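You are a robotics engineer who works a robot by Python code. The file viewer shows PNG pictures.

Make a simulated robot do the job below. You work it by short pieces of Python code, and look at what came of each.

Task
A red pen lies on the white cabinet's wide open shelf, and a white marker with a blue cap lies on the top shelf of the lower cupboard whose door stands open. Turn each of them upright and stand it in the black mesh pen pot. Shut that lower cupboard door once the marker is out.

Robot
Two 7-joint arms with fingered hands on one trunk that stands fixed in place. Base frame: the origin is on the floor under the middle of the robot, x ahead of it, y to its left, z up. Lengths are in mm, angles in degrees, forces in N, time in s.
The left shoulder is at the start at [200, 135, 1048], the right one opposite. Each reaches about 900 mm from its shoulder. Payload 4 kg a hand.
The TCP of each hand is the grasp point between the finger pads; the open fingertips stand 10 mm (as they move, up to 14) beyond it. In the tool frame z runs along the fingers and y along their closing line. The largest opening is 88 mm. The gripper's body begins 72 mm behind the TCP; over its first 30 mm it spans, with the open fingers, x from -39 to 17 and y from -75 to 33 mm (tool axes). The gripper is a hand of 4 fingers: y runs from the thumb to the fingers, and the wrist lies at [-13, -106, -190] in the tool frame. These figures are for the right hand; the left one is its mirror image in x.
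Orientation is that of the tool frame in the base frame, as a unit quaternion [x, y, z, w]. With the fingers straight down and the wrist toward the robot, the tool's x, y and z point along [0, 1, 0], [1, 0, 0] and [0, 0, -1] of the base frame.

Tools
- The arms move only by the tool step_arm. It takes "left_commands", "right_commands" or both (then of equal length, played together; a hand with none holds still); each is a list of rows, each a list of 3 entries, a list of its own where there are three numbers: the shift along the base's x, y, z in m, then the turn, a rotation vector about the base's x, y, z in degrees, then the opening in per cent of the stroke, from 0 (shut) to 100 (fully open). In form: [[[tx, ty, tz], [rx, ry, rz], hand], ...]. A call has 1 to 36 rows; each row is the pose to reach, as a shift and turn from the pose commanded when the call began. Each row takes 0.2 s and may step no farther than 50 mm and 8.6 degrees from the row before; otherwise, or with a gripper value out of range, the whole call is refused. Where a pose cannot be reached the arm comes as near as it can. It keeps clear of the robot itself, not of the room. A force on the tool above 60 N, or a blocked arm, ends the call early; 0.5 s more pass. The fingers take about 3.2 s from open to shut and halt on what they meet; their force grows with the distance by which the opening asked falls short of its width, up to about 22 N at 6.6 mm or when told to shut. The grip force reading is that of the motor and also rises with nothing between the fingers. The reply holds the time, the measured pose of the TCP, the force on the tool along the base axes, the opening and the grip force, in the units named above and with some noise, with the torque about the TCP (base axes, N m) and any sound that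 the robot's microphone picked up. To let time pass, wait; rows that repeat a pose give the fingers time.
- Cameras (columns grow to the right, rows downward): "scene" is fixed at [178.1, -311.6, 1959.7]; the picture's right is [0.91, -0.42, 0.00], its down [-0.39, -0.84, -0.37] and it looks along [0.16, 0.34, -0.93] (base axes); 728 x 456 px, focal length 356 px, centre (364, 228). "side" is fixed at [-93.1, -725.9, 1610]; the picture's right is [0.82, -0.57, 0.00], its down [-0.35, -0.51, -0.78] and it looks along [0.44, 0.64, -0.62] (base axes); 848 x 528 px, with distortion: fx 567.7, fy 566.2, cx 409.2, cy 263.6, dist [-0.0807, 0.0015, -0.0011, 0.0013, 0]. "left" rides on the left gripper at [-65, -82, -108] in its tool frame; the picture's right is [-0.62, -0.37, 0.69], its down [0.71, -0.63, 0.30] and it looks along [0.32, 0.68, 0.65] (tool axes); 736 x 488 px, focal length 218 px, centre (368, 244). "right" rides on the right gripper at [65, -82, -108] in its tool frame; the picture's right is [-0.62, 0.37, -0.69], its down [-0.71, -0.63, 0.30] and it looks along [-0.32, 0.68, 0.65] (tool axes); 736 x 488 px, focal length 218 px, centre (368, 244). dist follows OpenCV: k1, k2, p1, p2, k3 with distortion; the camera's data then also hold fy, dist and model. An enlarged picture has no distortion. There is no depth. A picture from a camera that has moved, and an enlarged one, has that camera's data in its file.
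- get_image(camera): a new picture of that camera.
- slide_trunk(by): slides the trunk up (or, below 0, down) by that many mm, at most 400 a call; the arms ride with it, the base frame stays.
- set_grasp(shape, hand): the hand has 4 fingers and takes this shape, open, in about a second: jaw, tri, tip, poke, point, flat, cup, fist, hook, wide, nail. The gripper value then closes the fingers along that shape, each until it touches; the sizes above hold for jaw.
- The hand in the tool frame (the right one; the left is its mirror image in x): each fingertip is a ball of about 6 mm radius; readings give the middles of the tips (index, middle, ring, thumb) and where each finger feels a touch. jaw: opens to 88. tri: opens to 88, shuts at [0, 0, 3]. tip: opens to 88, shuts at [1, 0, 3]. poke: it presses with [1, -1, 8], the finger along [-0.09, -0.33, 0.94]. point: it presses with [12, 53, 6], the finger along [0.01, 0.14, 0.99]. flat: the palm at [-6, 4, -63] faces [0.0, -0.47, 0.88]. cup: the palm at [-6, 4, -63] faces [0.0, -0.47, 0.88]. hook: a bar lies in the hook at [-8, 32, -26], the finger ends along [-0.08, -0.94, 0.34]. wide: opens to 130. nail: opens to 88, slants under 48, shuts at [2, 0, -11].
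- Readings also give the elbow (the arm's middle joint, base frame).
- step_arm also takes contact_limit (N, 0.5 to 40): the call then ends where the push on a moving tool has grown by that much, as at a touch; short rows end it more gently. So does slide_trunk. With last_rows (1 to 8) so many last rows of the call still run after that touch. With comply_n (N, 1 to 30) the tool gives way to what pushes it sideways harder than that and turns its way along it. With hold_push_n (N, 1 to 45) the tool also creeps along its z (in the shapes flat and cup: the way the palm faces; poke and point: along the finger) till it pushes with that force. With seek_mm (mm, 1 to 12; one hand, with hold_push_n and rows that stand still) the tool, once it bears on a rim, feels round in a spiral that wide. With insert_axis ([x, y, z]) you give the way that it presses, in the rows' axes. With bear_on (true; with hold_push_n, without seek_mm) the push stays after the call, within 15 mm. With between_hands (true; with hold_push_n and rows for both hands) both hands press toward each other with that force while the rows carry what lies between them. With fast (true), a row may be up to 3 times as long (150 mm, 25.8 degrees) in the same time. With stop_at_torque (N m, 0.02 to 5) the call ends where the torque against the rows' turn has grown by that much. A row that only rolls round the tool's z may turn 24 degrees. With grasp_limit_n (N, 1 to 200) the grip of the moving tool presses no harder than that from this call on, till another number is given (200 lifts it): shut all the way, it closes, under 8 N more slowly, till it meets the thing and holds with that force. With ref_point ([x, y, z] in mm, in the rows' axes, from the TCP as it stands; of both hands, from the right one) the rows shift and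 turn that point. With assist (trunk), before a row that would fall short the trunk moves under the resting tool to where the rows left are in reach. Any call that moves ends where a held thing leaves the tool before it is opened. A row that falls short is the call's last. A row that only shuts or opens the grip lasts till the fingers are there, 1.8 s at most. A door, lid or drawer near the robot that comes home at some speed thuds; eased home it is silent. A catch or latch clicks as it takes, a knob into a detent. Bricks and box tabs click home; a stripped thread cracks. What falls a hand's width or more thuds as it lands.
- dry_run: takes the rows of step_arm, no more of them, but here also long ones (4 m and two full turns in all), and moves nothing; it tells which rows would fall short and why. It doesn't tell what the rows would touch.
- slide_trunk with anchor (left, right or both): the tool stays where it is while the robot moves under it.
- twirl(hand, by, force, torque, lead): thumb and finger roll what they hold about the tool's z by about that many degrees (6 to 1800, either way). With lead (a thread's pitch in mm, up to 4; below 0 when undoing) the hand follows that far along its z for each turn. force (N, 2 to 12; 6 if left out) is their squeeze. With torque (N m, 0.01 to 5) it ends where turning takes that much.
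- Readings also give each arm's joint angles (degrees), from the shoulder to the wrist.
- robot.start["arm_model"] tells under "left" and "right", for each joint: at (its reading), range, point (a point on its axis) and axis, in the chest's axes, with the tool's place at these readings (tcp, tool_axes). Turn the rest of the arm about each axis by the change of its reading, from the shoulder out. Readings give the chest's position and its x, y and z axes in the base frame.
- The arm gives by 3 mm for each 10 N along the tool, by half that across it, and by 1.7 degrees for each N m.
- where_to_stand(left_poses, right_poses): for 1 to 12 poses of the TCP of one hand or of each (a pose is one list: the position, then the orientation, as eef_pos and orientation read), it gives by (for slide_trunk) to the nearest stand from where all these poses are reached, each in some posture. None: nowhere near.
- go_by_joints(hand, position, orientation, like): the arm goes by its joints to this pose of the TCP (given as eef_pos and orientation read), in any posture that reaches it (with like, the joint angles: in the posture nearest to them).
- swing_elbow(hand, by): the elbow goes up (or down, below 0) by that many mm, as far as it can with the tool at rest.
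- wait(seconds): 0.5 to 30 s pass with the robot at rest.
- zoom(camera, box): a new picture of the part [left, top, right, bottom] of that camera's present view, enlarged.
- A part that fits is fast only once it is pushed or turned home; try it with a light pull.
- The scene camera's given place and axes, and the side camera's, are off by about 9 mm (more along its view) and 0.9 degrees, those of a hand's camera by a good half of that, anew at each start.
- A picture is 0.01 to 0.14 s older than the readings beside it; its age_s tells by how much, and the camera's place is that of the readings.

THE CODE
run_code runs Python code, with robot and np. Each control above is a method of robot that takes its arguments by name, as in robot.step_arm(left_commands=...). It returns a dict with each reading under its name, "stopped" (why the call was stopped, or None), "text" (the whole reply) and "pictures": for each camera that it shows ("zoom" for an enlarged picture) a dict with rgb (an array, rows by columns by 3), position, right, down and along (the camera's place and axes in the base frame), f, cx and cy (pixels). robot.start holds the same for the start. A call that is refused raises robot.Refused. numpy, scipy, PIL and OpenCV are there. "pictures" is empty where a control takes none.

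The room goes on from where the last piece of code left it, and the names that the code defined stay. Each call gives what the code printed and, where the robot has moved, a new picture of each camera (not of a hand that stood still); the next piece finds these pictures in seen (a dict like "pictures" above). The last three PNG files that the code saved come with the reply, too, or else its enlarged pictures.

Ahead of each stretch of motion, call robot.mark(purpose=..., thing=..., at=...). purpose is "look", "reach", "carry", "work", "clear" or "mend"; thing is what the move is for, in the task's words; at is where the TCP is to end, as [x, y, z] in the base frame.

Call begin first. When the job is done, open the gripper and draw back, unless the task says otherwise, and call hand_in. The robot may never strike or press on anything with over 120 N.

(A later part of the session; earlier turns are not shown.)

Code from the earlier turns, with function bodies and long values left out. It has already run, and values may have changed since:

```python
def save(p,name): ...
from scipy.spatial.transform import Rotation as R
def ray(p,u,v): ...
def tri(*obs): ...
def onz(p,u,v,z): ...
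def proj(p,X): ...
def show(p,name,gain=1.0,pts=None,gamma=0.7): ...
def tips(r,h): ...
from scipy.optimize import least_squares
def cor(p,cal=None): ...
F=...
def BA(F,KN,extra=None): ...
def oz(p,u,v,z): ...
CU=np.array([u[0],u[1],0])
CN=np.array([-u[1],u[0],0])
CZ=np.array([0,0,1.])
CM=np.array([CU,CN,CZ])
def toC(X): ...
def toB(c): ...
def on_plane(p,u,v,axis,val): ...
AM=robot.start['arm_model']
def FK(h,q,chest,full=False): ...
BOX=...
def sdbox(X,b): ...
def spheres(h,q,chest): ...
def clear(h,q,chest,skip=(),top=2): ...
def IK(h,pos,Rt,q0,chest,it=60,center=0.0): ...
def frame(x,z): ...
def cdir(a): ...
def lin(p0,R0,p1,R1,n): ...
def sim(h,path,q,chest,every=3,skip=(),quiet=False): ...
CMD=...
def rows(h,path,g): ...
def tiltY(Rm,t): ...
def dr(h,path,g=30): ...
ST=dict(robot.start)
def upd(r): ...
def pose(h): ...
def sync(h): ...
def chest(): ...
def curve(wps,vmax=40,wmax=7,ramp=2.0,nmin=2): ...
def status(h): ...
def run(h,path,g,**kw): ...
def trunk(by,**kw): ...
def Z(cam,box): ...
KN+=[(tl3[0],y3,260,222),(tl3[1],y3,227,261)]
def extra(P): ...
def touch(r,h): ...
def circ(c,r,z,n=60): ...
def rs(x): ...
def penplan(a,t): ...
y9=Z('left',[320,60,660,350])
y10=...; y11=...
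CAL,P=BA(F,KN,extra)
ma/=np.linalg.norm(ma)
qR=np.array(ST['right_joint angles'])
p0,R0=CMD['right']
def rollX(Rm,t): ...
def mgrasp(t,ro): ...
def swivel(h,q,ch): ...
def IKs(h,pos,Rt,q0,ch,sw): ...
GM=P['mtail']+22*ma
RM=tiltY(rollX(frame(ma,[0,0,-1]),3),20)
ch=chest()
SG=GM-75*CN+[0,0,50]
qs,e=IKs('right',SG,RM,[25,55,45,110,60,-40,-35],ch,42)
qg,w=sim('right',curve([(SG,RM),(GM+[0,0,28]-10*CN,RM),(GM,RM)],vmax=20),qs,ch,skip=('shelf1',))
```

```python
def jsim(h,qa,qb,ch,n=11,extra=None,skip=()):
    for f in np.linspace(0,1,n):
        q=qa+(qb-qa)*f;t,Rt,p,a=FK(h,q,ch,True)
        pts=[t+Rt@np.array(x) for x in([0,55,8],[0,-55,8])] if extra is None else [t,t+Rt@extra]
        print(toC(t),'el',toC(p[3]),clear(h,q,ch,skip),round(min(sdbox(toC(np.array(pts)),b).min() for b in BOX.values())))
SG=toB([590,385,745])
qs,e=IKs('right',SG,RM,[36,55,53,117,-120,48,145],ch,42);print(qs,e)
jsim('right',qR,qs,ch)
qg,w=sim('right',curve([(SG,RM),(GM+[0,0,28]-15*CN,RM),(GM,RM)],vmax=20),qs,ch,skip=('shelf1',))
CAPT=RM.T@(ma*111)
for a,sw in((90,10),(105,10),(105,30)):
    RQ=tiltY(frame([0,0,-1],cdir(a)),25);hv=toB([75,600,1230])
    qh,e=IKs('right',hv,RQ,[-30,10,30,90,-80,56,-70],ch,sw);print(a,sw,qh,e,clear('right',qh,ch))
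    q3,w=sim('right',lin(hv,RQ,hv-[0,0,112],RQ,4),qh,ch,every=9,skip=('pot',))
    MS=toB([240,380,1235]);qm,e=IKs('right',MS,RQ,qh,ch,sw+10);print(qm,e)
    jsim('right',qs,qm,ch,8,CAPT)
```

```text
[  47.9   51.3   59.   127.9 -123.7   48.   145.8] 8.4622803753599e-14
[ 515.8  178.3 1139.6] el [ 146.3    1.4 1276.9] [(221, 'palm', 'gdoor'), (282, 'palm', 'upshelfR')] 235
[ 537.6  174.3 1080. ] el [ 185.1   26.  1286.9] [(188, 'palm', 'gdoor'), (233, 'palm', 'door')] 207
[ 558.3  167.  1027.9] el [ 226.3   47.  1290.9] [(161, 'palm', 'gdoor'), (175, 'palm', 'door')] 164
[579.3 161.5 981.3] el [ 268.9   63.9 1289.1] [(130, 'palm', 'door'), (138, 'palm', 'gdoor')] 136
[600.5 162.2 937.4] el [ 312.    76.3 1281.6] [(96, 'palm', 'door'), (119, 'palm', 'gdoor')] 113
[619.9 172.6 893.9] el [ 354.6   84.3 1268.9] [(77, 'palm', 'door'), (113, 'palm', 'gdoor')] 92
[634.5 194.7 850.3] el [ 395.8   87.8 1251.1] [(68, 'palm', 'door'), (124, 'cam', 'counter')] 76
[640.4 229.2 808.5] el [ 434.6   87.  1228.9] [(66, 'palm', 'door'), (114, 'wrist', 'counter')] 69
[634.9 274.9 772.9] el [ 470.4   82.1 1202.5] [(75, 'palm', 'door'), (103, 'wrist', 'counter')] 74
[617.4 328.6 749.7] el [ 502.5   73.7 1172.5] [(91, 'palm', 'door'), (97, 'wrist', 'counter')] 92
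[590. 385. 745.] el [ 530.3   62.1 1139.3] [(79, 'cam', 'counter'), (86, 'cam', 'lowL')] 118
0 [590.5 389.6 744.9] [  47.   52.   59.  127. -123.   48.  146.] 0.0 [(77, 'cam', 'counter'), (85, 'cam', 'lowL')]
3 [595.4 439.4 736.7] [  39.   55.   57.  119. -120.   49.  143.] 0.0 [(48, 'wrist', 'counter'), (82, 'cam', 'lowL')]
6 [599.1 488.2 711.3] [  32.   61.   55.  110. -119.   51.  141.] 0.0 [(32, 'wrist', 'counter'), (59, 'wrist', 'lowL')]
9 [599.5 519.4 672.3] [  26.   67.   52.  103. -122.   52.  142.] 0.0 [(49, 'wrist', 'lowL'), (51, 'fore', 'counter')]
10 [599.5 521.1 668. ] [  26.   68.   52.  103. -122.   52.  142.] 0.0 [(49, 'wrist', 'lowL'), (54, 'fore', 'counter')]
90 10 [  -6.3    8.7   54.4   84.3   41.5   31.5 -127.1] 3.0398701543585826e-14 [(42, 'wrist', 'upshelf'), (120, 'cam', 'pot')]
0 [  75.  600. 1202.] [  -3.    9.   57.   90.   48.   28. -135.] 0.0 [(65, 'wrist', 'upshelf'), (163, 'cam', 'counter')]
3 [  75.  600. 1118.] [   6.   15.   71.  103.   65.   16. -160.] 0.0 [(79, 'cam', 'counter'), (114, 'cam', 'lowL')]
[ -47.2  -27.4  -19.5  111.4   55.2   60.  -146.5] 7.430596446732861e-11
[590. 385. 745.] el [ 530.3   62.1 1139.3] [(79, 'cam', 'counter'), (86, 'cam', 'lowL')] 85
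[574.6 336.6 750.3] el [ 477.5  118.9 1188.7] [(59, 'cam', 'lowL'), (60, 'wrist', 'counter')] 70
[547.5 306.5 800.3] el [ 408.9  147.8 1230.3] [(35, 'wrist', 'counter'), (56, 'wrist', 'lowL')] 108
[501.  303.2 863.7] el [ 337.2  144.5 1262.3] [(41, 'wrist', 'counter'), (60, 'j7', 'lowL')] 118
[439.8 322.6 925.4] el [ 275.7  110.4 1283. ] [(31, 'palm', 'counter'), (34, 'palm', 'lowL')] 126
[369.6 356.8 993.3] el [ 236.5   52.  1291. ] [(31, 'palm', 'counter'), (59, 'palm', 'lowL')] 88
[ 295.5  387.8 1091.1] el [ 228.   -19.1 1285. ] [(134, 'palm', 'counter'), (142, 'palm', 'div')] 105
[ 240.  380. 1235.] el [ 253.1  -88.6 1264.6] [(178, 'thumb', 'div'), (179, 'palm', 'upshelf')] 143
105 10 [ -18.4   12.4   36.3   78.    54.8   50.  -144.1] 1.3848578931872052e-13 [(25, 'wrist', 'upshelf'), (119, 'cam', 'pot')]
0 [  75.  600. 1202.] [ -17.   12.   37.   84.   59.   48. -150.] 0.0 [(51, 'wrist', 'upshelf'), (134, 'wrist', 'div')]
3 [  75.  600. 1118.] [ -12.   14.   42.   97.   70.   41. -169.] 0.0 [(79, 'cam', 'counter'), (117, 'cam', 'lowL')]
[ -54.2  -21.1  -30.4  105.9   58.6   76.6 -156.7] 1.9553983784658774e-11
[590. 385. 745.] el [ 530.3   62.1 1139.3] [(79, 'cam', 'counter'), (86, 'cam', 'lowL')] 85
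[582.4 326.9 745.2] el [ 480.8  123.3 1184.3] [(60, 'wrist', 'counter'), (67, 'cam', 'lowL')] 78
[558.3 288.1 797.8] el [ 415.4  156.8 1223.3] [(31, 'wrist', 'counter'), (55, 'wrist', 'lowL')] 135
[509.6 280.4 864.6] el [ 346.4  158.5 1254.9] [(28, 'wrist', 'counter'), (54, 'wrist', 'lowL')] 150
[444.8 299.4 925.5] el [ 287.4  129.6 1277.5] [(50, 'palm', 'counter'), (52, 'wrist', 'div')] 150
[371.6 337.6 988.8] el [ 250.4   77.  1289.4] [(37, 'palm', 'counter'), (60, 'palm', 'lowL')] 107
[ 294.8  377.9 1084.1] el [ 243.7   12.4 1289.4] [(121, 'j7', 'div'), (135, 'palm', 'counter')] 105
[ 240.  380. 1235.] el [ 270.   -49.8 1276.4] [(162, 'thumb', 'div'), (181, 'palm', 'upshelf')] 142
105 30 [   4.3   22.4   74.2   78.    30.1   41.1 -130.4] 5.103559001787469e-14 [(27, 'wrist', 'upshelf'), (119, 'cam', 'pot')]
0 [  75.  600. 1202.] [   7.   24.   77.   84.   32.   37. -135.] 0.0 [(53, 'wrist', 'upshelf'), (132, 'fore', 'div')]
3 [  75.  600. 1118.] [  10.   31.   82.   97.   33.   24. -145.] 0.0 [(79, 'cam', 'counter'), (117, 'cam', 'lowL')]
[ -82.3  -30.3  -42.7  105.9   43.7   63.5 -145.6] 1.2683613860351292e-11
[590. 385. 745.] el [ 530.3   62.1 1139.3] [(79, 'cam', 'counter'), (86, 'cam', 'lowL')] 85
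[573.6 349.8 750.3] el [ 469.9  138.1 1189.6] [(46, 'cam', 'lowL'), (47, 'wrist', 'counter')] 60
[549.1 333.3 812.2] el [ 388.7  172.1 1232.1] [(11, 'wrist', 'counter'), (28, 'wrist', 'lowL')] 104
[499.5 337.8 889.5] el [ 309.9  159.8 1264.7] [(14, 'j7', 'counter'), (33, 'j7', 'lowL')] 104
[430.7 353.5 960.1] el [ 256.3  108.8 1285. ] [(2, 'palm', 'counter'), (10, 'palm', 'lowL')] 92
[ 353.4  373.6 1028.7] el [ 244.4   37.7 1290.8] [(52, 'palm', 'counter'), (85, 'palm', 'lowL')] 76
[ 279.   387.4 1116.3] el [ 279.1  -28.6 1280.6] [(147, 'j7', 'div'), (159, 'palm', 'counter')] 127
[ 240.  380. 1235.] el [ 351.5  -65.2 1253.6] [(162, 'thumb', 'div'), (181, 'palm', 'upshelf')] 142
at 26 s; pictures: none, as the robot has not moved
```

```python
SG=toB([592,380,740])
qs,e=IKs('right',SG,RM,[36,55,53,117,58,-48,-35],ch,42);print(qs,e)
jsim('right',qR,qs,ch)
qg,w=sim('right',curve([(SG,RM),(GM+[0,0,28]-15*CN,RM),(GM,RM)],vmax=20),qs,ch,skip=('shelf1',),quiet=True)
OUT=toB([595,325,760])
qo,w=sim('right',curve([(GM,RM),(GM+[0,0,28]-15*CN,RM),(OUT,RM)],vmax=20),qg,ch,skip=('shelf1',),quiet=True);print(qo,w)
for a,sw,ms in((100,15,[200,450,1225]),(100,25,[200,450,1225]),(100,20,[280,400,1225])):
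    RQ=tiltY(frame([0,0,-1],cdir(a)),22);hv=toB([75,600,1225])
    qm,e=IKs('right',toB(ms),RQ,[-10,0,40,100,40,50,-135],ch,sw);print(a,sw,qm,e)
    jsim('right',qo,qm,ch,9,CAPT)
    q3,w=sim('right',lin(toB(ms),RQ,hv,RQ,6)+lin(hv,RQ,hv-[0,0,107],RQ,4),qm,ch,every=5,skip=('pot',))
```

```text
[ 48.4  51.8  58.4 128.3  54.8 -47.9 -33.6] 7.184305851797399e-14
[ 515.8  178.3 1139.6] el [ 146.3    1.4 1276.9] [(221, 'palm', 'gdoor'), (282, 'palm', 'upshelfR')] 235
[ 554.4  229.  1101.5] el [ 185.3   26.1 1286.9] [(184, 'palm', 'gdoor'), (238, 'palm', 'counter')] 197
[ 585.6  273.2 1056.7] el [ 226.9   47.1 1290.9] [(152, 'palm', 'gdoor'), (178, 'palm', 'counter')] 142
[ 608.9  310.1 1008.1] el [ 269.9   63.9 1289. ] [(124, 'palm', 'counter'), (128, 'palm', 'gdoor')] 97
[624.4 339.7 958.4] el [ 313.3   76.2 1281.4] [(83, 'palm', 'counter'), (102, 'palm', 'door')] 71
[632.5 361.9 910. ] el [ 356.3   83.9 1268.3] [(63, 'palm', 'counter'), (76, 'palm', 'door')] 79
[633.9 377.2 864.7] el [ 397.7   87.  1250.3] [(58, 'cam', 'counter'), (73, 'palm', 'door')] 79
[629.6 386.  824.1] el [ 436.7   85.7 1227.6] [(49, 'cam', 'counter'), (76, 'palm', 'door')] 81
[620.4 389.1 789.4] el [ 472.6   80.4 1200.8] [(57, 'cam', 'counter'), (85, 'palm', 'door')] 92
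[607.5 386.9 761.2] el [ 504.7   71.4 1170.3] [(72, 'cam', 'counter'), (97, 'palm', 'door')] 103
[592. 380. 740.] el [ 532.3   59.3 1136.7] [(86, 'cam', 'counter'), (90, 'cam', 'lowL')] 118
[ 59.1  46.2  60.9 134.7  53.  -42.9 -34.2] (32, 'wrist', 'counter')
100 15 [ -66.4  -16.9  -31.3  106.7   62.1   58.6 -157.9] 1.1374699805641423e-12
[595. 325. 760.] el [ 507.9   10.7 1165.4] [(106, 'cam', 'counter'), (110, 'palm', 'door')] 111
[562.  368.1 758.6] el [ 477.2   80.5 1196.8] [(71, 'cam', 'lowL'), (91, 'cam', 'counter')] 80
[530.9 410.4 780.6] el [ 427.3  129.1 1224.9] [(37, 'cam', 'lowL'), (60, 'cam', 'lowLin')] 38
[493.7 454.3 824.9] el [ 368.4  151.3 1249.1] [(10, 'j7', 'counter'), (26, 'cam', 'lowL')] -5
[443.8 494.6 888.6] el [ 311.7  146.4 1268.5] [(-39, 'palm', 'counter'), (-7, 'palm', 'lowL')] 18
[380.2 521.4 967.1] el [ 268.1  118.  1282.3] [(-10, 'thumb', 'counter'), (5, 'palm', 'div')] 0
[ 309.5  524.7 1054.4] el [ 246.    73.9 1289.8] [(57, 'j7', 'div'), (71, 'thumb', 'counter')] 8
[ 244.4  499.7 1143.1] el [ 250.3   25.  1290.1] [(105, 'j7', 'div'), (129, 'palm', 'pot')] 34
[ 200.  450. 1225.] el [ 280.7  -16.7 1282.7] [(140, 'j7', 'upshelf'), (143, 'j7', 'div')] 111
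0 [ 179.2  475.  1225. ] [ -68.  -13.  -30.  104.   64.   56. -158.] 0.0 [(121, 'j7', 'upshelf'), (136, 'wrist', 'div')]
5 [  75.  600. 1225.] [ -72.    8.  -27.   84.   73.   51. -154.] 0.0 [(43, 'wrist', 'upshelf'), (148, 'wrist', 'div')]
9 [  75.  600. 1118.] [   7.   19.   70.  102.   67.   25. -171.] 0.0 [(72, 'cam', 'counter'), (109, 'cam', 'lowL')]
100 25 [ -84.9  -21.5  -42.3  106.7   53.6   51.5 -152.4] 2.5247743933682794e-13
[595. 325. 760.] el [ 507.9   10.7 1165.4] [(106, 'cam', 'counter'), (110, 'palm', 'door')] 111
[560.5 372.9 758.9] el [ 473.4   89.5 1198.8] [(64, 'cam', 'lowL'), (86, 'cam', 'lowLin')] 77
[527.3 420.  785. ] el [ 415.8  141.1 1228.5] [(28, 'cam', 'lowL'), (50, 'cam', 'lowLin')] 36
[485.4 467.9 836.5] el [ 349.6  159.2 1253.6] [(-3, 'j7', 'counter'), (14, 'j7', 'lowL')] -10
[428.1 508.6 908.2] el [ 290.6  144.4 1273.1] [(-41, 'palm', 'counter'), (-20, 'palm', 'lowLin')] 23
[358.  530.  992.5] el [ 252.9  104.6 1285.9] [(13, 'thumb', 'counter'), (30, 'thumb', 'div')] -10
[ 286.8  524.3 1080.1] el [ 245.7   53.1 1290.8] [(84, 'j7', 'div'), (95, 'thumb', 'counter')] -13
[ 230.2  493.5 1160.9] el [ 271.1    6.2 1287.1] [(124, 'j7', 'div'), (135, 'palm', 'pot')] 50
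[ 200.  450. 1225.] el [ 323.2  -20.2 1274.1] [(140, 'j7', 'upshelf'), (143, 'j7', 'div')] 111
0 [ 179.2  475.  1225. ] [ -88.  -17.  -44.  104.   57.   50. -154.] 0.0 [(121, 'j7', 'upshelf'), (136, 'wrist', 'div')]
5 [  75.  600. 1225.] [ -91.   11.  -50.   84.   78.   55. -155.] 0.0 [(43, 'wrist', 'upshelf'), (148, 'wrist', 'div')]
9 [  75.  600. 1118.] [-111.   39.  -94.  102.  113.   82. -171.] 0.0 [(72, 'cam', 'counter'), (109, 'cam', 'lowL')]
100 20 [ -56.   -19.2  -37.2  106.9   60.8   73.9 -162.6] 1.0040810467162974e-12
[595. 325. 760.] el [ 507.9   10.7 1165.4] [(106, 'cam', 'counter'), (110, 'palm', 'door')] 111
[566.8 358.8 756.7] el [ 476.8   74.7 1197.8] [(82, 'cam', 'lowL'), (97, 'cam', 'counter')] 82
[543.2 391.7 778.8] el [ 428.7  119.  1226.7] [(58, 'cam', 'lowL'), (79, 'j7', 'counter')] 49
[516.2 427.2 824.8] el [ 372.2  138.9 1251.3] [(32, 'palm', 'counter'), (50, 'cam', 'lowL')] 9
[478.4 460.8 890.8] el [ 317.1  133.4 1270.8] [(-36, 'palm', 'counter'), (23, 'palm', 'div')] -6
[427.6 482.6 971.6] el [ 273.3  105.1 1284.2] [(-25, 'palm', 'div'), (-1, 'thumb', 'counter')] -4
[ 369.3  482.5 1060. ] el [ 248.9   60.6 1290.5] [(38, 'thumb', 'div'), (78, 'thumb', 'counter')] 8
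[ 315.2  454.4 1147.5] el [ 249.1    8.9 1288.9] [(79, 'thumb', 'div'), (125, 'j7', 'upshelfR')] 47
[ 280.  400. 1225.] el [ 274.9  -39.  1278.7] [(129, 'thumb', 'div'), (154, 'thumb', 'upshelfR')] 121
0 [ 245.8  433.3 1225. ] [ -57.  -16.  -33.  106.   63.   68. -162.] 0.0 [(126, 'thumb', 'div'), (147, 'j7', 'upshelfR')]
5 [  75.  600. 1225.] [ -66.    8.  -20.   84.   71.   50. -153.] 0.0 [(43, 'wrist', 'upshelf'), (148, 'wrist', 'div')]
9 [  75.  600. 1118.] [   7.   19.   70.  102.   67.   25. -171.] 0.0 [(72, 'cam', 'counter'), (109, 'cam', 'lowL')]
at 26 s; pictures: none, as the robot has not moved
```

```python
ch=chest()-[0,0,100]
WR=np.array([-12.6,-105.9,-189.9]);AX=np.array([0,0.602,0.799]);B7=np.array([AX,[1,0,0],np.cross(AX,[1,0,0])]).T
def to_ypr(p,Rt): return toC(p+Rt@WR),R.from_matrix(CM@Rt@B7).as_euler('ZYX',degrees=True)
def from_ypr(w,e):
    Rt=CM.T@R.from_euler('ZYX',e,degrees=True).as_matrix()@B7.T;Rt=R.from_matrix(Rt).as_matrix();return toB(w)-Rt@WR,Rt
SG=toB([592,380,740])
qs,e=IKs('right',SG,RM,[36,45,53,117,-110,48,135],ch,35);print(qs,e)
jsim('right',qR,qs,ch,9)
qg,w=sim('right',curve([(SG,RM),(GM+[0,0,28]-15*CN,RM),(GM,RM)],vmax=20),qs,ch,skip=('shelf1',),quiet=True);print(qg,w)
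RQ=tiltY(frame([0,0,-1],cdir(95)),22);hv=toB([75,600,1228])
OUT=toB([595,380,740]);print(to_ypr(OUT,RM),to_ypr(hv,RQ))
e0=to_ypr(OUT,RM)[1];e1=to_ypr(hv,RQ)[1]
W=[(GM,RM),(GM+[0,0,28]-15*CN,RM),(OUT,RM),from_ypr([470,245,1050],e0+(e1-e0)*[0.05,0,0.3]),from_ypr([390,240,1230],e0+(e1-e0)*[0.4,0.2,0.6]),from_ypr([290,310,1305],e0+(e1-e0)*[0.85,0.8,0.9]),(hv,RQ),(hv-[0,0,110],RQ)]
p2=curve(W,wmax=8);print(len(p2));q2,w=sim('right',p2,qg,ch,every=3,skip=('pot','shelf1'));print(w)
print([round(min(sdbox(toC(np.array([p,p+Rt@CAPT/2,p+Rt@CAPT])),b).min() for b in BOX.values())) for p,Rt in p2])
print('left after slide',clear('left',ST['left_joint angles'],ch))
```

```text
[  55.6   36.9   68.   126.1 -102.1   39.6  130.5] 2.8048855152481053e-11
[ 515.8  178.3 1039.6] el [ 146.3    1.4 1176.9] [(221, 'palm', 'gdoor'), (238, 'palm', 'door')] 220
[539.1 181.9 979.4] el [ 184.    29.2 1186.9] [(177, 'palm', 'door'), (188, 'palm', 'gdoor')] 180
[562.1 183.3 926.5] el [ 225.2   50.9 1190.8] [(136, 'palm', 'door'), (161, 'palm', 'gdoor')] 154
[584.6 189.1 878.7] el [ 268.3   65.8 1189. ] [(111, 'palm', 'door'), (146, 'cam', 'counter')] 129
[604.4 204.6 834.1] el [ 311.9   73.6 1181.9] [(95, 'palm', 'door'), (128, 'cam', 'counter')] 107
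[618.  232.6 792.9] el [ 354.6   74.4 1169.8] [(85, 'palm', 'door'), (122, 'cam', 'counter')] 92
[621.4 273.7 759. ] el [ 395.2   68.2 1153.4] [(85, 'palm', 'door'), (113, 'wrist', 'counter')] 88
[612.4 324.9 738.8] el [ 432.5   55.6 1132.9] [(95, 'palm', 'door'), (105, 'wrist', 'counter')] 97
[592. 380. 740.] el [ 465.6   37.3 1108.8] [(86, 'cam', 'counter'), (90, 'cam', 'lowL')] 118
[  28.8   55.8   57.   104.2 -106.8   50.4  132.3] (34, 'wrist', 'counter')
(array([505.8, 294.7, 919.4]), array([31.2, 51.4, 33.2])) (array([ 195.4,  438.5, 1310.8]), array([134.1,  17.4, -76.3]))
36
0 [599.5 517.4 677.2] [  30.   55.   58.  105. -106.   50.  132.] 0.0 [(48, 'wrist', 'lowL'), (55, 'fore', 'counter')]
3 [597.6 424.7 723.3] [  46.   42.   64.  120. -103.   44.  131.] 0.0 [(69, 'wrist', 'counter'), (85, 'cam', 'lowL')]
6 [584.  347.5 781.6] [ 66.  26.  74. 128. -89.  30. 106.] 0.0 [(82, 'cam', 'counter'), (94, 'cam', 'lowL')]
9 [550.9 321.3 866.2] [ 94.  24. 106. 125. -62.  36.  58.] 0.0 [(94, 'palm', 'counter'), (104, 'cam', 'lowL')]
12 [513.9 329.6 942.5] [ 95.  36. 124. 121. -60.  49.  35.] 0.0 [(72, 'palm', 'counter'), (129, 'palm', 'lowL')]
15 [ 469.4  348.3 1014.4] [ 87.  41. 132. 112. -54.  59.  12.] 0.0 [(84, 'palm', 'counter'), (91, 'palm', 'div')]
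18 [ 417.1  371.1 1073.8] [ 78.  43. 138. 105. -51.  64.  -6.] 0.0 [(72, 'palm', 'div'), (123, 'palm', 'counter')]
21 [ 352.8  403.6 1126.1] [ 67.  44. 142. 100. -51.  61. -20.] 0.0 [(95, 'palm', 'div'), (152, 'palm', 'upshelfR')]
24 [ 278.7  446.7 1170.2] [ 51.  43. 140.  94. -51.  58. -36.] 0.0 [(125, 'thumb', 'div'), (159, 'palm', 'upshelf')]
27 [ 195.7  501.3 1202. ] [ 30.  41. 132.  84. -51.  56. -53.] 0.0 [(116, 'j7', 'upshelf'), (146, 'wrist', 'div')]
30 [ 104.8  574.7 1222.3] [  3.  40. 116.  68. -53.  53. -64.] 0.0 [(65, 'wrist', 'upshelf'), (147, 'fore', 'div')]
33 [  75.   600.  1157.5] [  3.  46. 113.  80. -56.  42. -67.] 0.0 [(111, 'cam', 'counter'), (116, 'wrist', 'upshelf')]
35 [  75.  600. 1118.] [  6.  48. 111.  88. -59.  35. -63.] 0.0 [(72, 'cam', 'counter'), (108, 'cam', 'lowL')]
(38, 'wrist', 'counter')
[17, 40, 54, 63, 75, 91, 112, 119, 102, 87, 75, 68, 66, 69, 75, 80, 84, 86, 86, 83, 78, 74, 71, 69, 70, 75, 83, 88, 49, 14, 15, 20, -11, -30, -25, -28]
left after slide [(58, 'wrist', 'divL'), (62, 'cam', 'counter')]
at 26 s; pictures: none, as the robot has not moved
```

```python
robot.mark(purpose='reach',thing='white marker with a blue cap',at=GM.tolist())
upd(robot.set_grasp(shape='tri',hand='right'))
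r=trunk(-100);status('left')
qs,e=IKs('right',SG,RM,qs,chest(),30);print(qs)
try:
    r=upd(robot.go_by_joints(hand='right',position=SG.tolist(),orientation=R.from_matrix(RM).as_quat().tolist(),like=qs.tolist()))
    if r['stopped']: sync('right')
    else: CMD['right']=[SG.copy(),RM.copy()]
except robot.Refused as ex: print('refused',ex)
status('right')
pc=dict(robot.get_image(camera='right')['pictures']['right'],cam='right')
c=proj(pc,(P['mtail']+P['mcap'])/2);print(c)
x1=Z('right',[max(0,c[0]-120),max(0,c[1]-80),c[0]+120,c[1]+80]);show(cor(x1),'a.png',1.5,[P['mtail'],P['mcap'],P['mring'],P['shchip']])
```

```text
trunk None [200.9  -0.7 827.1]
left stopped: None | pos [ 225.   395.4 1090.9] cab [-119.8  438.9 1090.9] F [0.3, 0.1, -0.3] w 35.2 gf 0.1
  q [-37.7, -82.3, -32.3, 92.9, -6.9, 96.0, -107.2] elbow [-307.7  213.2  908.2] chest [200.9  -0.7 827.1] clear [(60, 'wrist', 'divL'), (62, 'cam', 'counter'), (93, 'cam', 'lowL')]
  tips [[-8.1, 25.5, 4.4], [7.4, 25.1, 2.9], [21.3, -6.7, -46.6], [-0.2, -25.5, 3.3]]
[  52.6   32.9   63.2  126.1 -101.1   35.3  132. ]
right stopped: None | pos [ 686.4 -148.9  740.1] cab [591.3 379.1 740.1] F [-0.9, -0.3, 0.4] w 86.4 gf 0.0
  q [52.0, 31.8, 61.8, 126.3, -101.1, 33.8, 132.5] elbow [ 444.4   53.8 1126.4] chest [201.2  -0.8 826.8] clear [(86, 'cam', 'counter'), (91, 'cam', 'lowL'), (108, 'cam', 'lowLin')]
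  tips [[6.0, 49.0, 2.1], [-7.5, 50.0, 3.2], [-22.1, -6.8, -46.8], [0.2, -49.8, 0.5]]
[177.1 188. ]
at 33 s; pictures: scene, right, left, side, a.png
```

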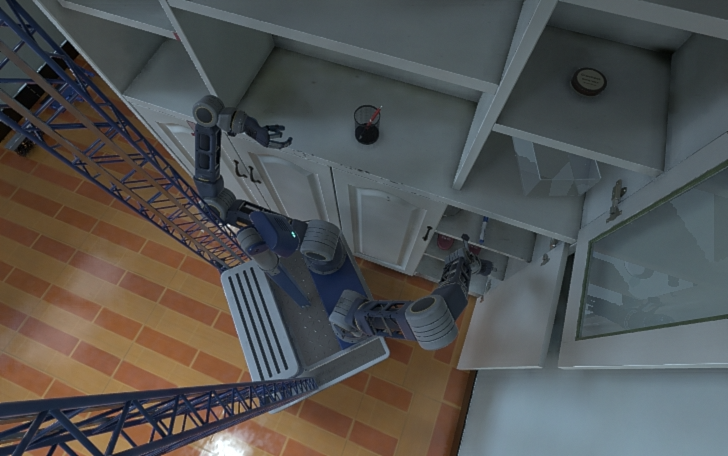

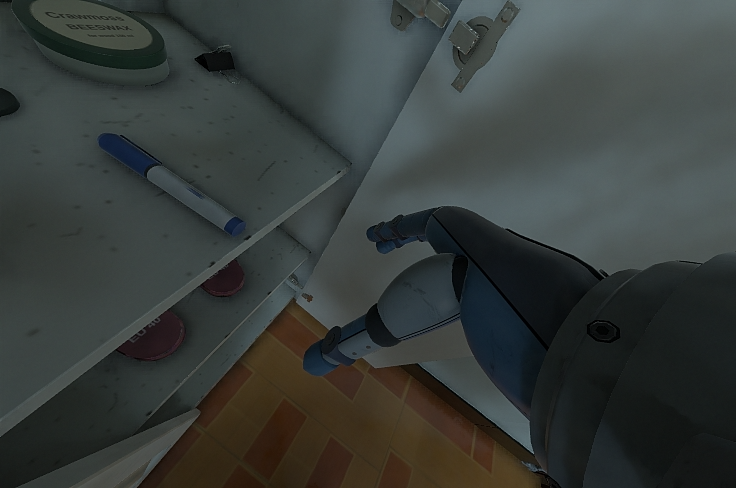

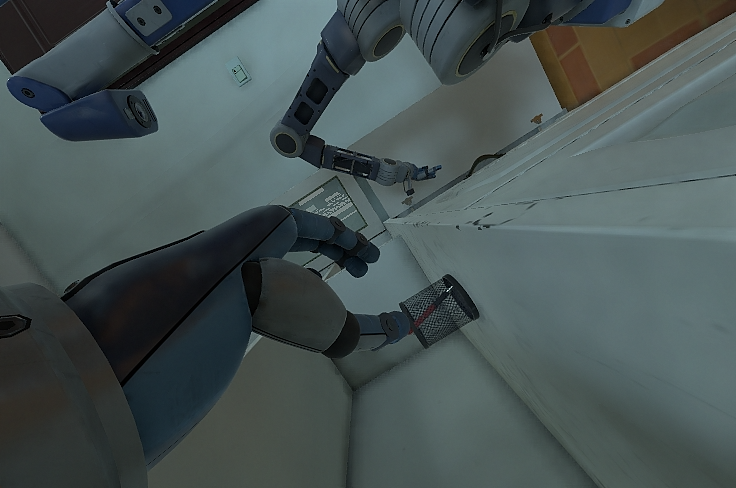

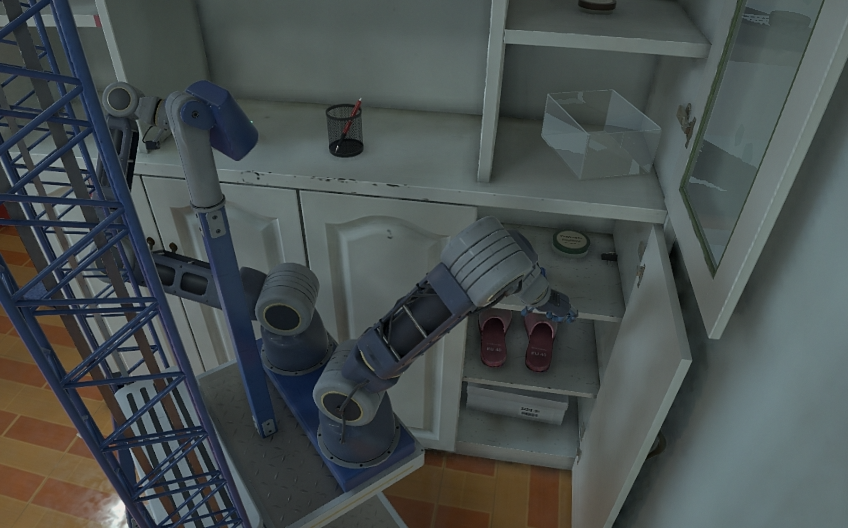

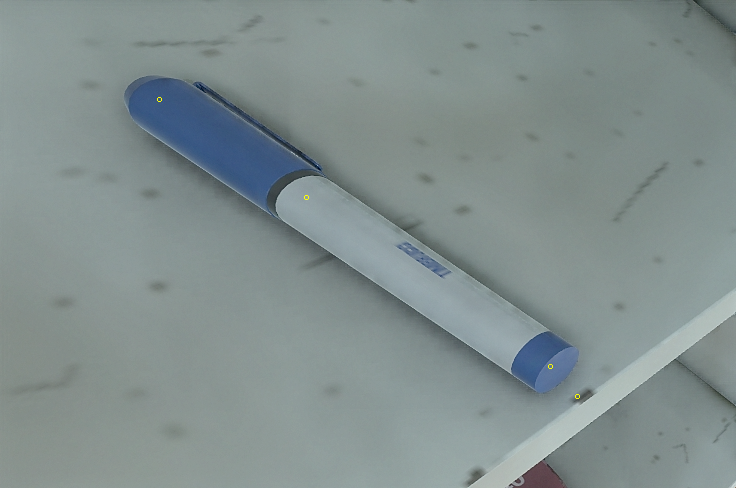

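```python
F['mtail']+=[(x1,557,370)];F['mring']+=[(x1,302,198)];F['shchip']+=[(x1,584,397)];F['shchip2']+=[(pc,340,171.5)]
F.pop('mcap',None)
tr2=tips(ST,'right')
def extra2(P): return extra(P)+[(P['shchip'][2]-P['shchip2'][2])/1.0,(P['mring'][2]-P['mtail'][2]-1)/1.5]
CAL,P=BA(F,KN,extra2)
for c in CAL: print(c,np.round(CAL[c],2).tolist())
for n in('mtail','mring','shchip','shchip2','cdoorTR','doorTFi','doorTFo','doorTHi','gdoorBF','divL'): print(n,toC(P[n]))
zc_=P['mtail'][2]+1
print('cap end',toC(oz(x1,140,90,zc_)),toC(oz(y11,408,189,zc_)),'dia',np.linalg.norm(np.cross(ray(cor(x1),549,331)[1],ray(cor(x1),512,373)[1]))*np.linalg.norm(P['mtail']-cor(x1)['position']))
x2=Z('side',[280,80,420,170]);show(cor(x2),'a.png',1.5)
x3=Z('right',[300,0,560,180]);show(cor(x3),'b.png',1.5)
```

```text
mtail right [-1.1  1.5]
potT scene [-0.9  3.4]
potT side [-0.7  4.5]
potT scene [-1.3  3.5]
penbtn left [-0.8 -0.1]
mring right [-2.2  0.1]
shchip right [ 2.  -0.2]
shchip2 right [ 1.8 -1. ]
known scene [ 1.5 -2.2]
scene [-7.16, -4.27, -24.03, 0.14, -0.57, -0.36]
side [5.14, -5.73, -7.58, 0.01, 0.11, 0.18]
left [-1.29, -2.91, 7.81, -0.94, 0.55, -0.03]
right [1.42, 0.39, 1.2, -0.29, -0.26, -0.01]
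mtail [598.2 493.4 669.6]
mring [591.  579.1 670.6]
shchip [599.9 484.7 661.9]
shchip2 [760.4 484.9 662.1]
cdoorTR [412.1 447.6 960.9]
doorTFi [765.6  71.  960.5]
doorTFo [779.9  70.3 960.8]
doorTHi [777.6 449.  960.2]
gdoorBF [ 793.8   78.6 1004.9]
divL [ 406.3  485.4 1002.1]
cap end [586.4 630.8 670.6] [587.2 624.7 670.6] dia 15.90238688766606
at 33 s; pictures: a.png, b.png
```

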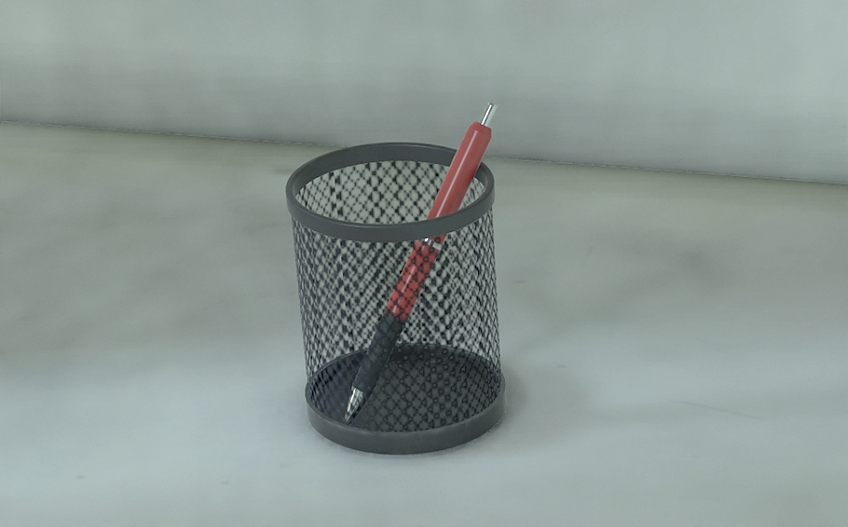

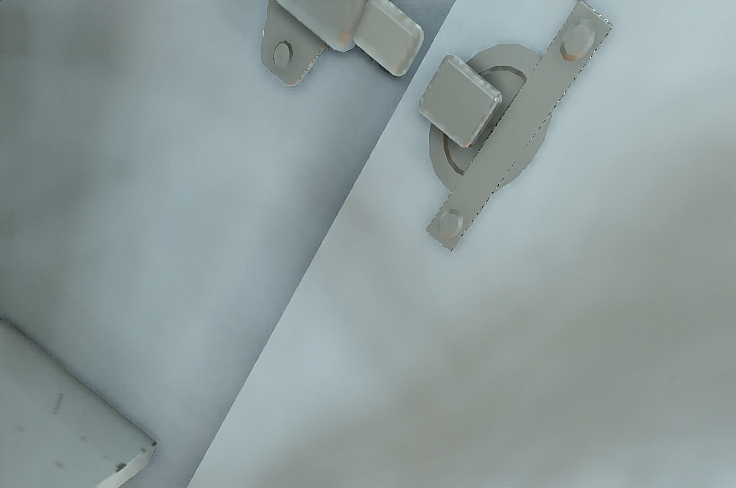

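```python
BOX['shelf1']=([400,484,642],[795,860,662])
ma=toB([586.4,630.8,0])-np.r_[P['mtail'][:2],0];ma/=np.linalg.norm(ma)
RM2=tiltY(rollX(frame(ma,[0,0,-1]),1),16)
GM=P['mtail']+25*ma;GM[2]=673.3
path=curve([tuple(CMD['right']),(GM+[0,0,34]-22*CN,RM2),(GM+[0,0,16],RM2)],vmax=17)
q,w=sim('right',path+[(GM,RM2)],np.array(ST['right_joint angles']),chest(),skip=('shelf1',));d=dr('right',path);print(d,w,len(path))
if d=='OK' and w[0]>20:
    robot.mark(purpose='reach',thing='white marker with a blue cap',at=GM.tolist())
    r=run('right',path,42)
    x4=Z('right',[170,120,440,340]);show(cor(x4),'a.png',1.5,[P['mtail'],P['mring'],GM])
```

```text
0 [592.2 384.2 740. ] [  51.   32.   62.  126. -101.   35.  132.] 0.0 [(84, 'cam', 'counter'), (88, 'cam', 'lowL')]
3 [594.5 429.6 733.6] [ 41.  37.  59. 119. -98.  41. 130.] 0.0 [(55, 'wrist', 'counter'), (79, 'cam', 'lowL')]
6 [595.9 476.8 716.6] [ 32.  43.  56. 111. -98.  47. 129.] 0.0 [(28, 'wrist', 'counter'), (50, 'wrist', 'lowL')]
9 [596.1 515.3 692.2] [ 25.  49.  53. 104. -99.  51. 129.] 0.0 [(34, 'fore', 'counter'), (35, 'wrist', 'lowL')]
11 [596.1 518.3 673.3] [  24.   52.   52.  104. -102.   51.  131.] 0.0 [(35, 'wrist', 'lowL'), (45, 'fore', 'counter')]
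OK (27, 'wrist', 'counter') 11
right stopped: None | pos [786.9 -54.3 689.3] cab [595.6 517.1 689.3] F [-1.0, -0.2, -0.3] w 36.7 gf 0.2
  q [24.9, 49.7, 52.9, 103.9, -99.9, 50.3, 128.8] elbow [ 498.6  173.4 1044.8] chest [200.3   0.  827.6] clear [(34, 'fore', 'counter'), (34, 'wrist', 'lowL'), (46, 'wrist', 'lowLin')]
  tips [[6.0, 24.1, 3.3], [-7.0, 24.5, 2.2], [-21.2, -5.7, -45.8], [0.1, -24.9, 1.7]]
at 36 s; pictures: scene, right, side, a.png
```

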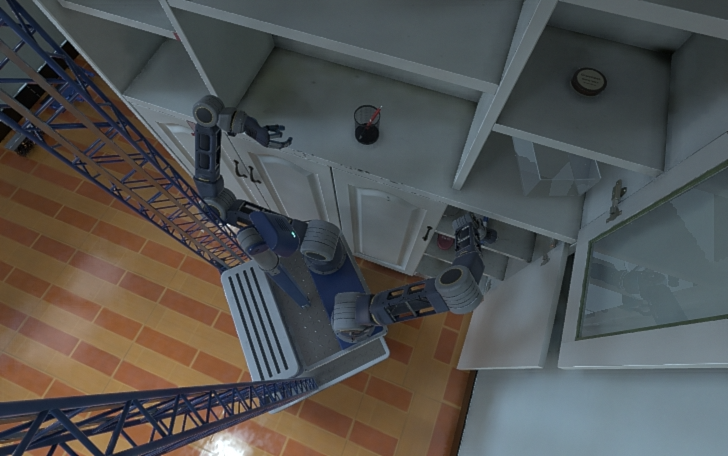

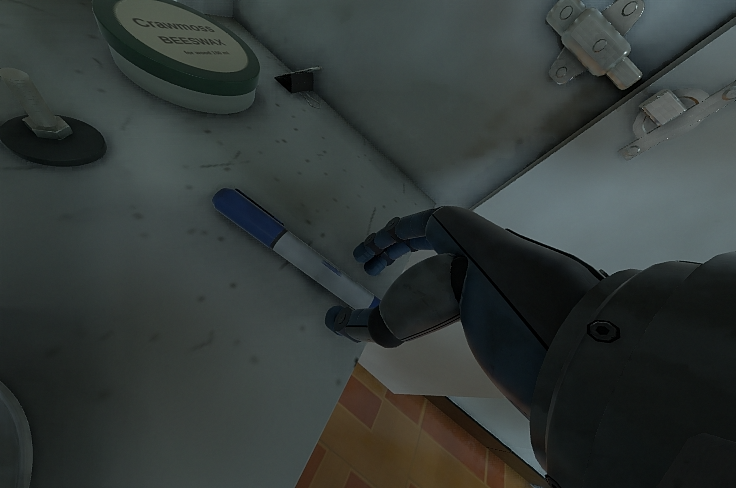

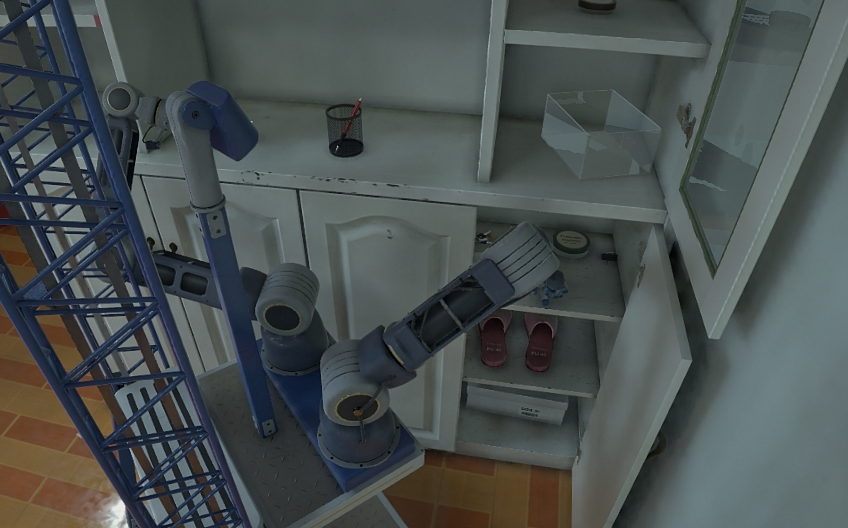

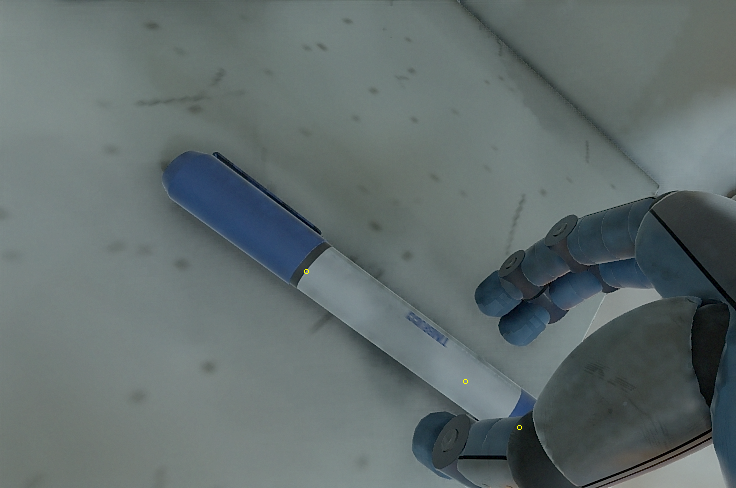

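```python
sp=[((426,178),(406,226)),((463,210),(404,256)),((151,194),(181,264)),((158,286),(208,367)),((357,83),(322,158))]
for a,b in sp:
    X,e=tri((cor(x1),*a),(cor(x4),*b));print(toC(X),e)
X,e=tri((cor(x1),302,198),(cor(x4),314,267));print('ring',toC(X),e)
for i,(a,b) in enumerate(sp): F['sp%d'%i]=[(x1,*a),(x4,*b)]
F['mring']+=[(x4,314,267)];tr4=tips(ST,'right');KN+=[(tr4[0],x4,497,295),(tr4[1],x4,520,324)]
def extra3(P): return extra2(P)+[(P['sp%d'%i][2]-P['shchip'][2])/1.0 for i in range(5)]+[(P['mtail'][2]-P['shchip'][2]-8)/1.0]
CAL,P=BA(F,KN,extra3)
for c in CAL: print(c,np.round(CAL[c],2).tolist())
for n in('mtail','mring','shchip','sp0','sp3'): print(n,toC(P[n]))
zc_=P['mring'][2];print(toC(oz(x4,314,267,zc_)),toC(oz(x4,176,172,zc_)),toC(oz(x4,452,368,zc_)),toC(GM))
```

```text
[620.2 566.2 678.6] [3.4 3.4]
[625.9 562.7 661.2] [0.8 0.8]
[569.8 605.2 662.5] [1.3 1.3]
[553.1 577.3 662.1] [1.3 1.3]
[627.7 606.3 675.3] [1.8 1.8]
ring [591.1 577.5 673.2] [1.2 1.2]
mtail right [-1.7  1.8]
potT scene [-0.9  3.2]
potT side [-0.8  5.1]
potT scene [-1.3  3.3]
upshelfRb side [2.4 0. ]
penbtn left [-0.9 -0.2]
mring right [-1.9  0.5]
mring right [ 0.4 -1.1]
shchip right [-2.   0.7]
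sp0 right [ 0.5 -0.6]
sp0 right [-8.3  2.2]
sp2 right [ 0.2 -1.2]
sp2 right [-0.2  0.9]
sp3 right [ 0.2 -1.3]
sp3 right [-0.2  0.9]
sp4 right [0.  4.2]
known scene [ 1.5 -1.7]
known left [ 2.1 -0.2]
known right [1.7 2.2]
known right [2.9 0.7]
scene [-5.87, -2.94, -24.04, 0.22, -0.65, -0.32]
side [6.11, -3.51, -5.76, 0.17, 0.06, 0.16]
left [-1.86, -3.14, 7.02, -0.97, 0.5, -0.05]
right [0.99, 0.61, -0.33, -0.35, -0.23, 0.25]
mtail [596.4 492.5 673.3]
mring [590.2 577.8 674.7]
shchip [597.9 484.  665.4]
sp0 [622.7 573.7 668.9]
sp3 [551.9 576.9 665.3]
[590.8 578.  674.7] [585.7 625.3 674.7] [594.8 524.8 674.7] [596.1 518.3 673.3]
at 36 s; pictures: none, as the robot has not moved
```

```python
F.pop('sp0');F.pop('sp4')
GM=GM-0.3*CU;GM[2]=674.5
r=run('right',[(GM+[0,0,z],RM2) for z in(10,6,3,1.2,0)],42,contact_limit=2.5);touch(r,'right')
r=run('right',[tuple(CMD['right'])]*2,0,grasp_limit_n=11);touch(r,'right')
x5=Z('right',[170,120,440,340]);show(cor(x5),'a.png',1.7)
```

```text
right stopped: stopped in row 5 (right hand): the force on the tool changed by as much as was asked; the commanded pose now lies on the row's line, as far along as the tool got | pos [787.9 -54.2 677.4] cab [596.3 517.9 677.4] F [-0.1, 0.1, 0.1] w 37.4 gf 0.0
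  q [24.3, 50.7, 51.9, 104.1, -101.7, 50.0, 130.4] elbow [ 501.3  177.1 1040.3] chest [200.3   0.  827.6] clear [(35, 'wrist', 'lowL'), (42, 'fore', 'counter'), (47, 'wrist', 'lowLin')]
  tips [[6.0, 24.1, 3.3], [-7.0, 24.3, 3.2], [-21.2, -5.7, -45.8], [0.1, -24.9, 1.7]]
['right_wrist_torque: [-0.01, 0.01, 0.02]', 'right_touch: [-, [-10.7, 24.3, 10.4], -, -]', "right joints allow a turn about the tool's z of: [130.0, -360.0]", "stopped in row 5 (right hand): the force on the tool changed by as much as was asked; the commanded pose now lies on the row's line, as far along as the tool got"]
right stopped: None | pos [788.  -54.3 677.6] cab [596.4 517.9 677.6] F [-0.2, 1.5, 0.5] w 12.0 gf 11.0
  q [24.3, 50.7, 51.9, 104.1, -101.7, 50.0, 130.4] elbow [ 501.3  177.1 1040.3] chest [200.3   0.  827.6] clear [(35, 'wrist', 'lowL'), (42, 'fore', 'counter'), (47, 'wrist', 'lowLin')]
  tips [[7.6, 12.2, 2.6], [-7.7, 11.2, 3.2], [-20.6, -5.8, -51.0], [0.3, -13.0, 2.4]]
['right_mean force: [0.24, -0.05, 0.57]', 'right_wrist_torque: [-0.02, -0.02, 0.0]', 'right_touch: [[7.2, 7.9, 3.4], [-7.3, 8.2, 2.4], -, [-0.2, -9.4, 3.0]]', "right joints allow a turn about the tool's z of: [130.0, -360.0]"]
at 40 s; pictures: scene, right, side, a.png
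```

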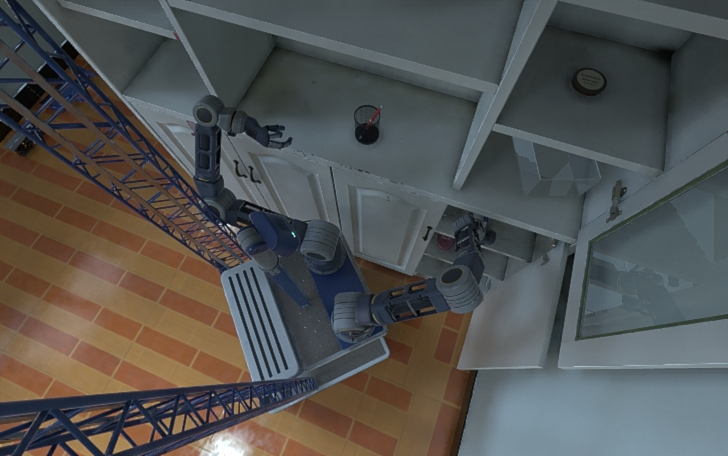

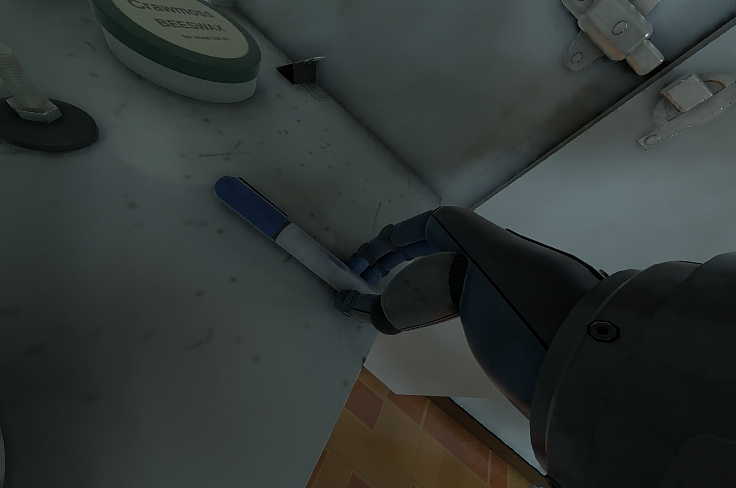

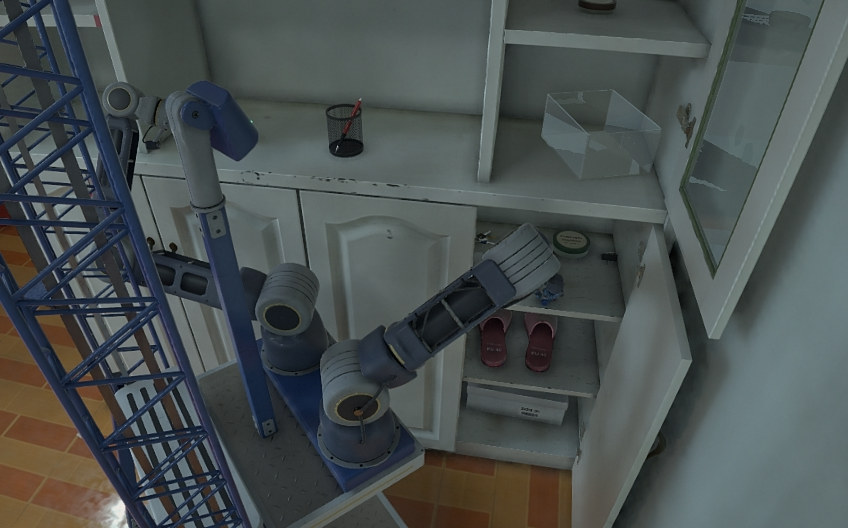

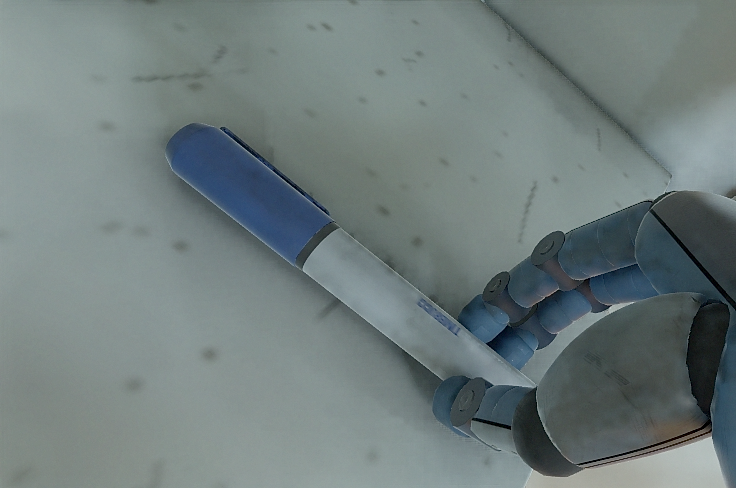

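```python
def extra3(P): return extra2(P)+[(P['sp%d'%i][2]-P['shchip'][2])/1.0 for i in(1,2,3)]+[(P['mtail'][2]-P['shchip'][2]-8)/1.0,(P['shchip'][2]-664.5)/1.0]
CAL,P=BA(F,KN,extra3)
top=[(y10,233,196),(y10,450,196),(y10,340,103),(y10,265,131),(y10,410,124),(x2,286,190),(x2,495,183),(x2,390,142),(y9,106,262),(y9,258,463)]
bot=[(y10,340,430),(y10,270,405),(y10,410,403),(x2,405,454),(x2,330,437),(x2,480,433),(y9,440,20),(y9,600,170),(y9,540,67)]
s=least_squares(rs,[476,352,41,1096],loss='soft_l1');print(s.x,s.fun,toC(np.r_[s.x[:2],0]));POT2=s.x
pt,_=tri((cor(y10),277,379),(cor(x2),346,423));pb,_=tri((cor(y10),458,115),(cor(x2),494,105));print(toC(pt),toC(pb),np.degrees(np.arccos((pb-pt)[2]/np.linalg.norm(pb-pt))))
t,Rt=pose('right');CAPT=(oz(x5,180,143,674)-t)@Rt;print('cap end in tool',CAPT,np.linalg.norm(CAPT))
p0,R0=CMD['right']
OUT=toB([596,440,712])
path=curve([(p0,R0),(p0+[0,0,14]-2*CN,R0),(p0+[0,0,26]-30*CN,R0),(OUT,R0)],vmax=20,ramp=2.5)
q,w=sim('right',path,np.array(ST['right_joint angles']),chest(),skip=('shelf1',),quiet=True);print(w)
robot.mark(purpose='carry',thing='white marker with a blue cap',at=[470,370,1120])
r=run('right',path,0);touch(r,'right')
```

```text
divL scene [-1.6 -2.2]
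mtail right [-1.7  1.7]
potT scene [-0.9  3.2]
potT side [-0.7  5. ]
potT scene [-1.3  3.4]
penbtn left [-0.9 -0.2]
mring right [-2.1  0.4]
mring right [ 0.6 -0.9]
shchip right [-2.   0.6]
sp2 right [ 0.4 -0.8]
sp2 right [-0.5  1. ]
sp3 right [ 0.5 -0.8]
sp3 right [-0.5  1. ]
known scene [ 1.6 -1.7]
known left [ 2.1 -0.2]
known right [1.6 2.2]
known right [2.7 0.7]
[ 475.4  351.    41.1 1096.6] [-0.7  0.6 -0.8 -1.8 -0.8 -0.7  0.2  0.8 -1.2  0.3  0.7 -0.1 -0.6  2.  -0.8 -0.5  1.4  1.7  2.2] [ 88.9 584.2   0. ]
[  71.7  556.4 1005.5] [ 125.2  612.5 1120.2] 34.08258185800453
cap end in tool [104.8   1.7  33.8] 110.10992937632847
(34, 'wrist', 'counter')
right stopped: None | pos [ 732.5 -107.   711. ] cab [594.3 441.3 711. ] F [-0.3, -0.3, -0.5] w 11.9 gf 11.2
  q [35.9, 39.8, 54.7, 117.3, -101.3, 43.8, 132.3] elbow [ 473.5  115.3 1091.6] chest [200.3  -0.1 827.6] clear [(53, 'wrist', 'counter'), (72, 'wrist', 'lowL'), (83, 'cam', 'lowLin')]
  tips [[7.2, 11.0, 3.8], [-7.7, 11.2, 3.2], [-21.2, -4.4, -55.0], [0.3, -13.0, 2.4]]
['right_wrist_torque: [0.02, 0.02, -0.04]', 'right_touch: [[6.7, 8.0, 4.2], [-7.3, 8.8, 3.1], -, [-0.5, -8.7, 2.2]]', "right joints allow a turn about the tool's z of: [170.0, -360.0]"]
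at 42 s; pictures: scene, right, side
```

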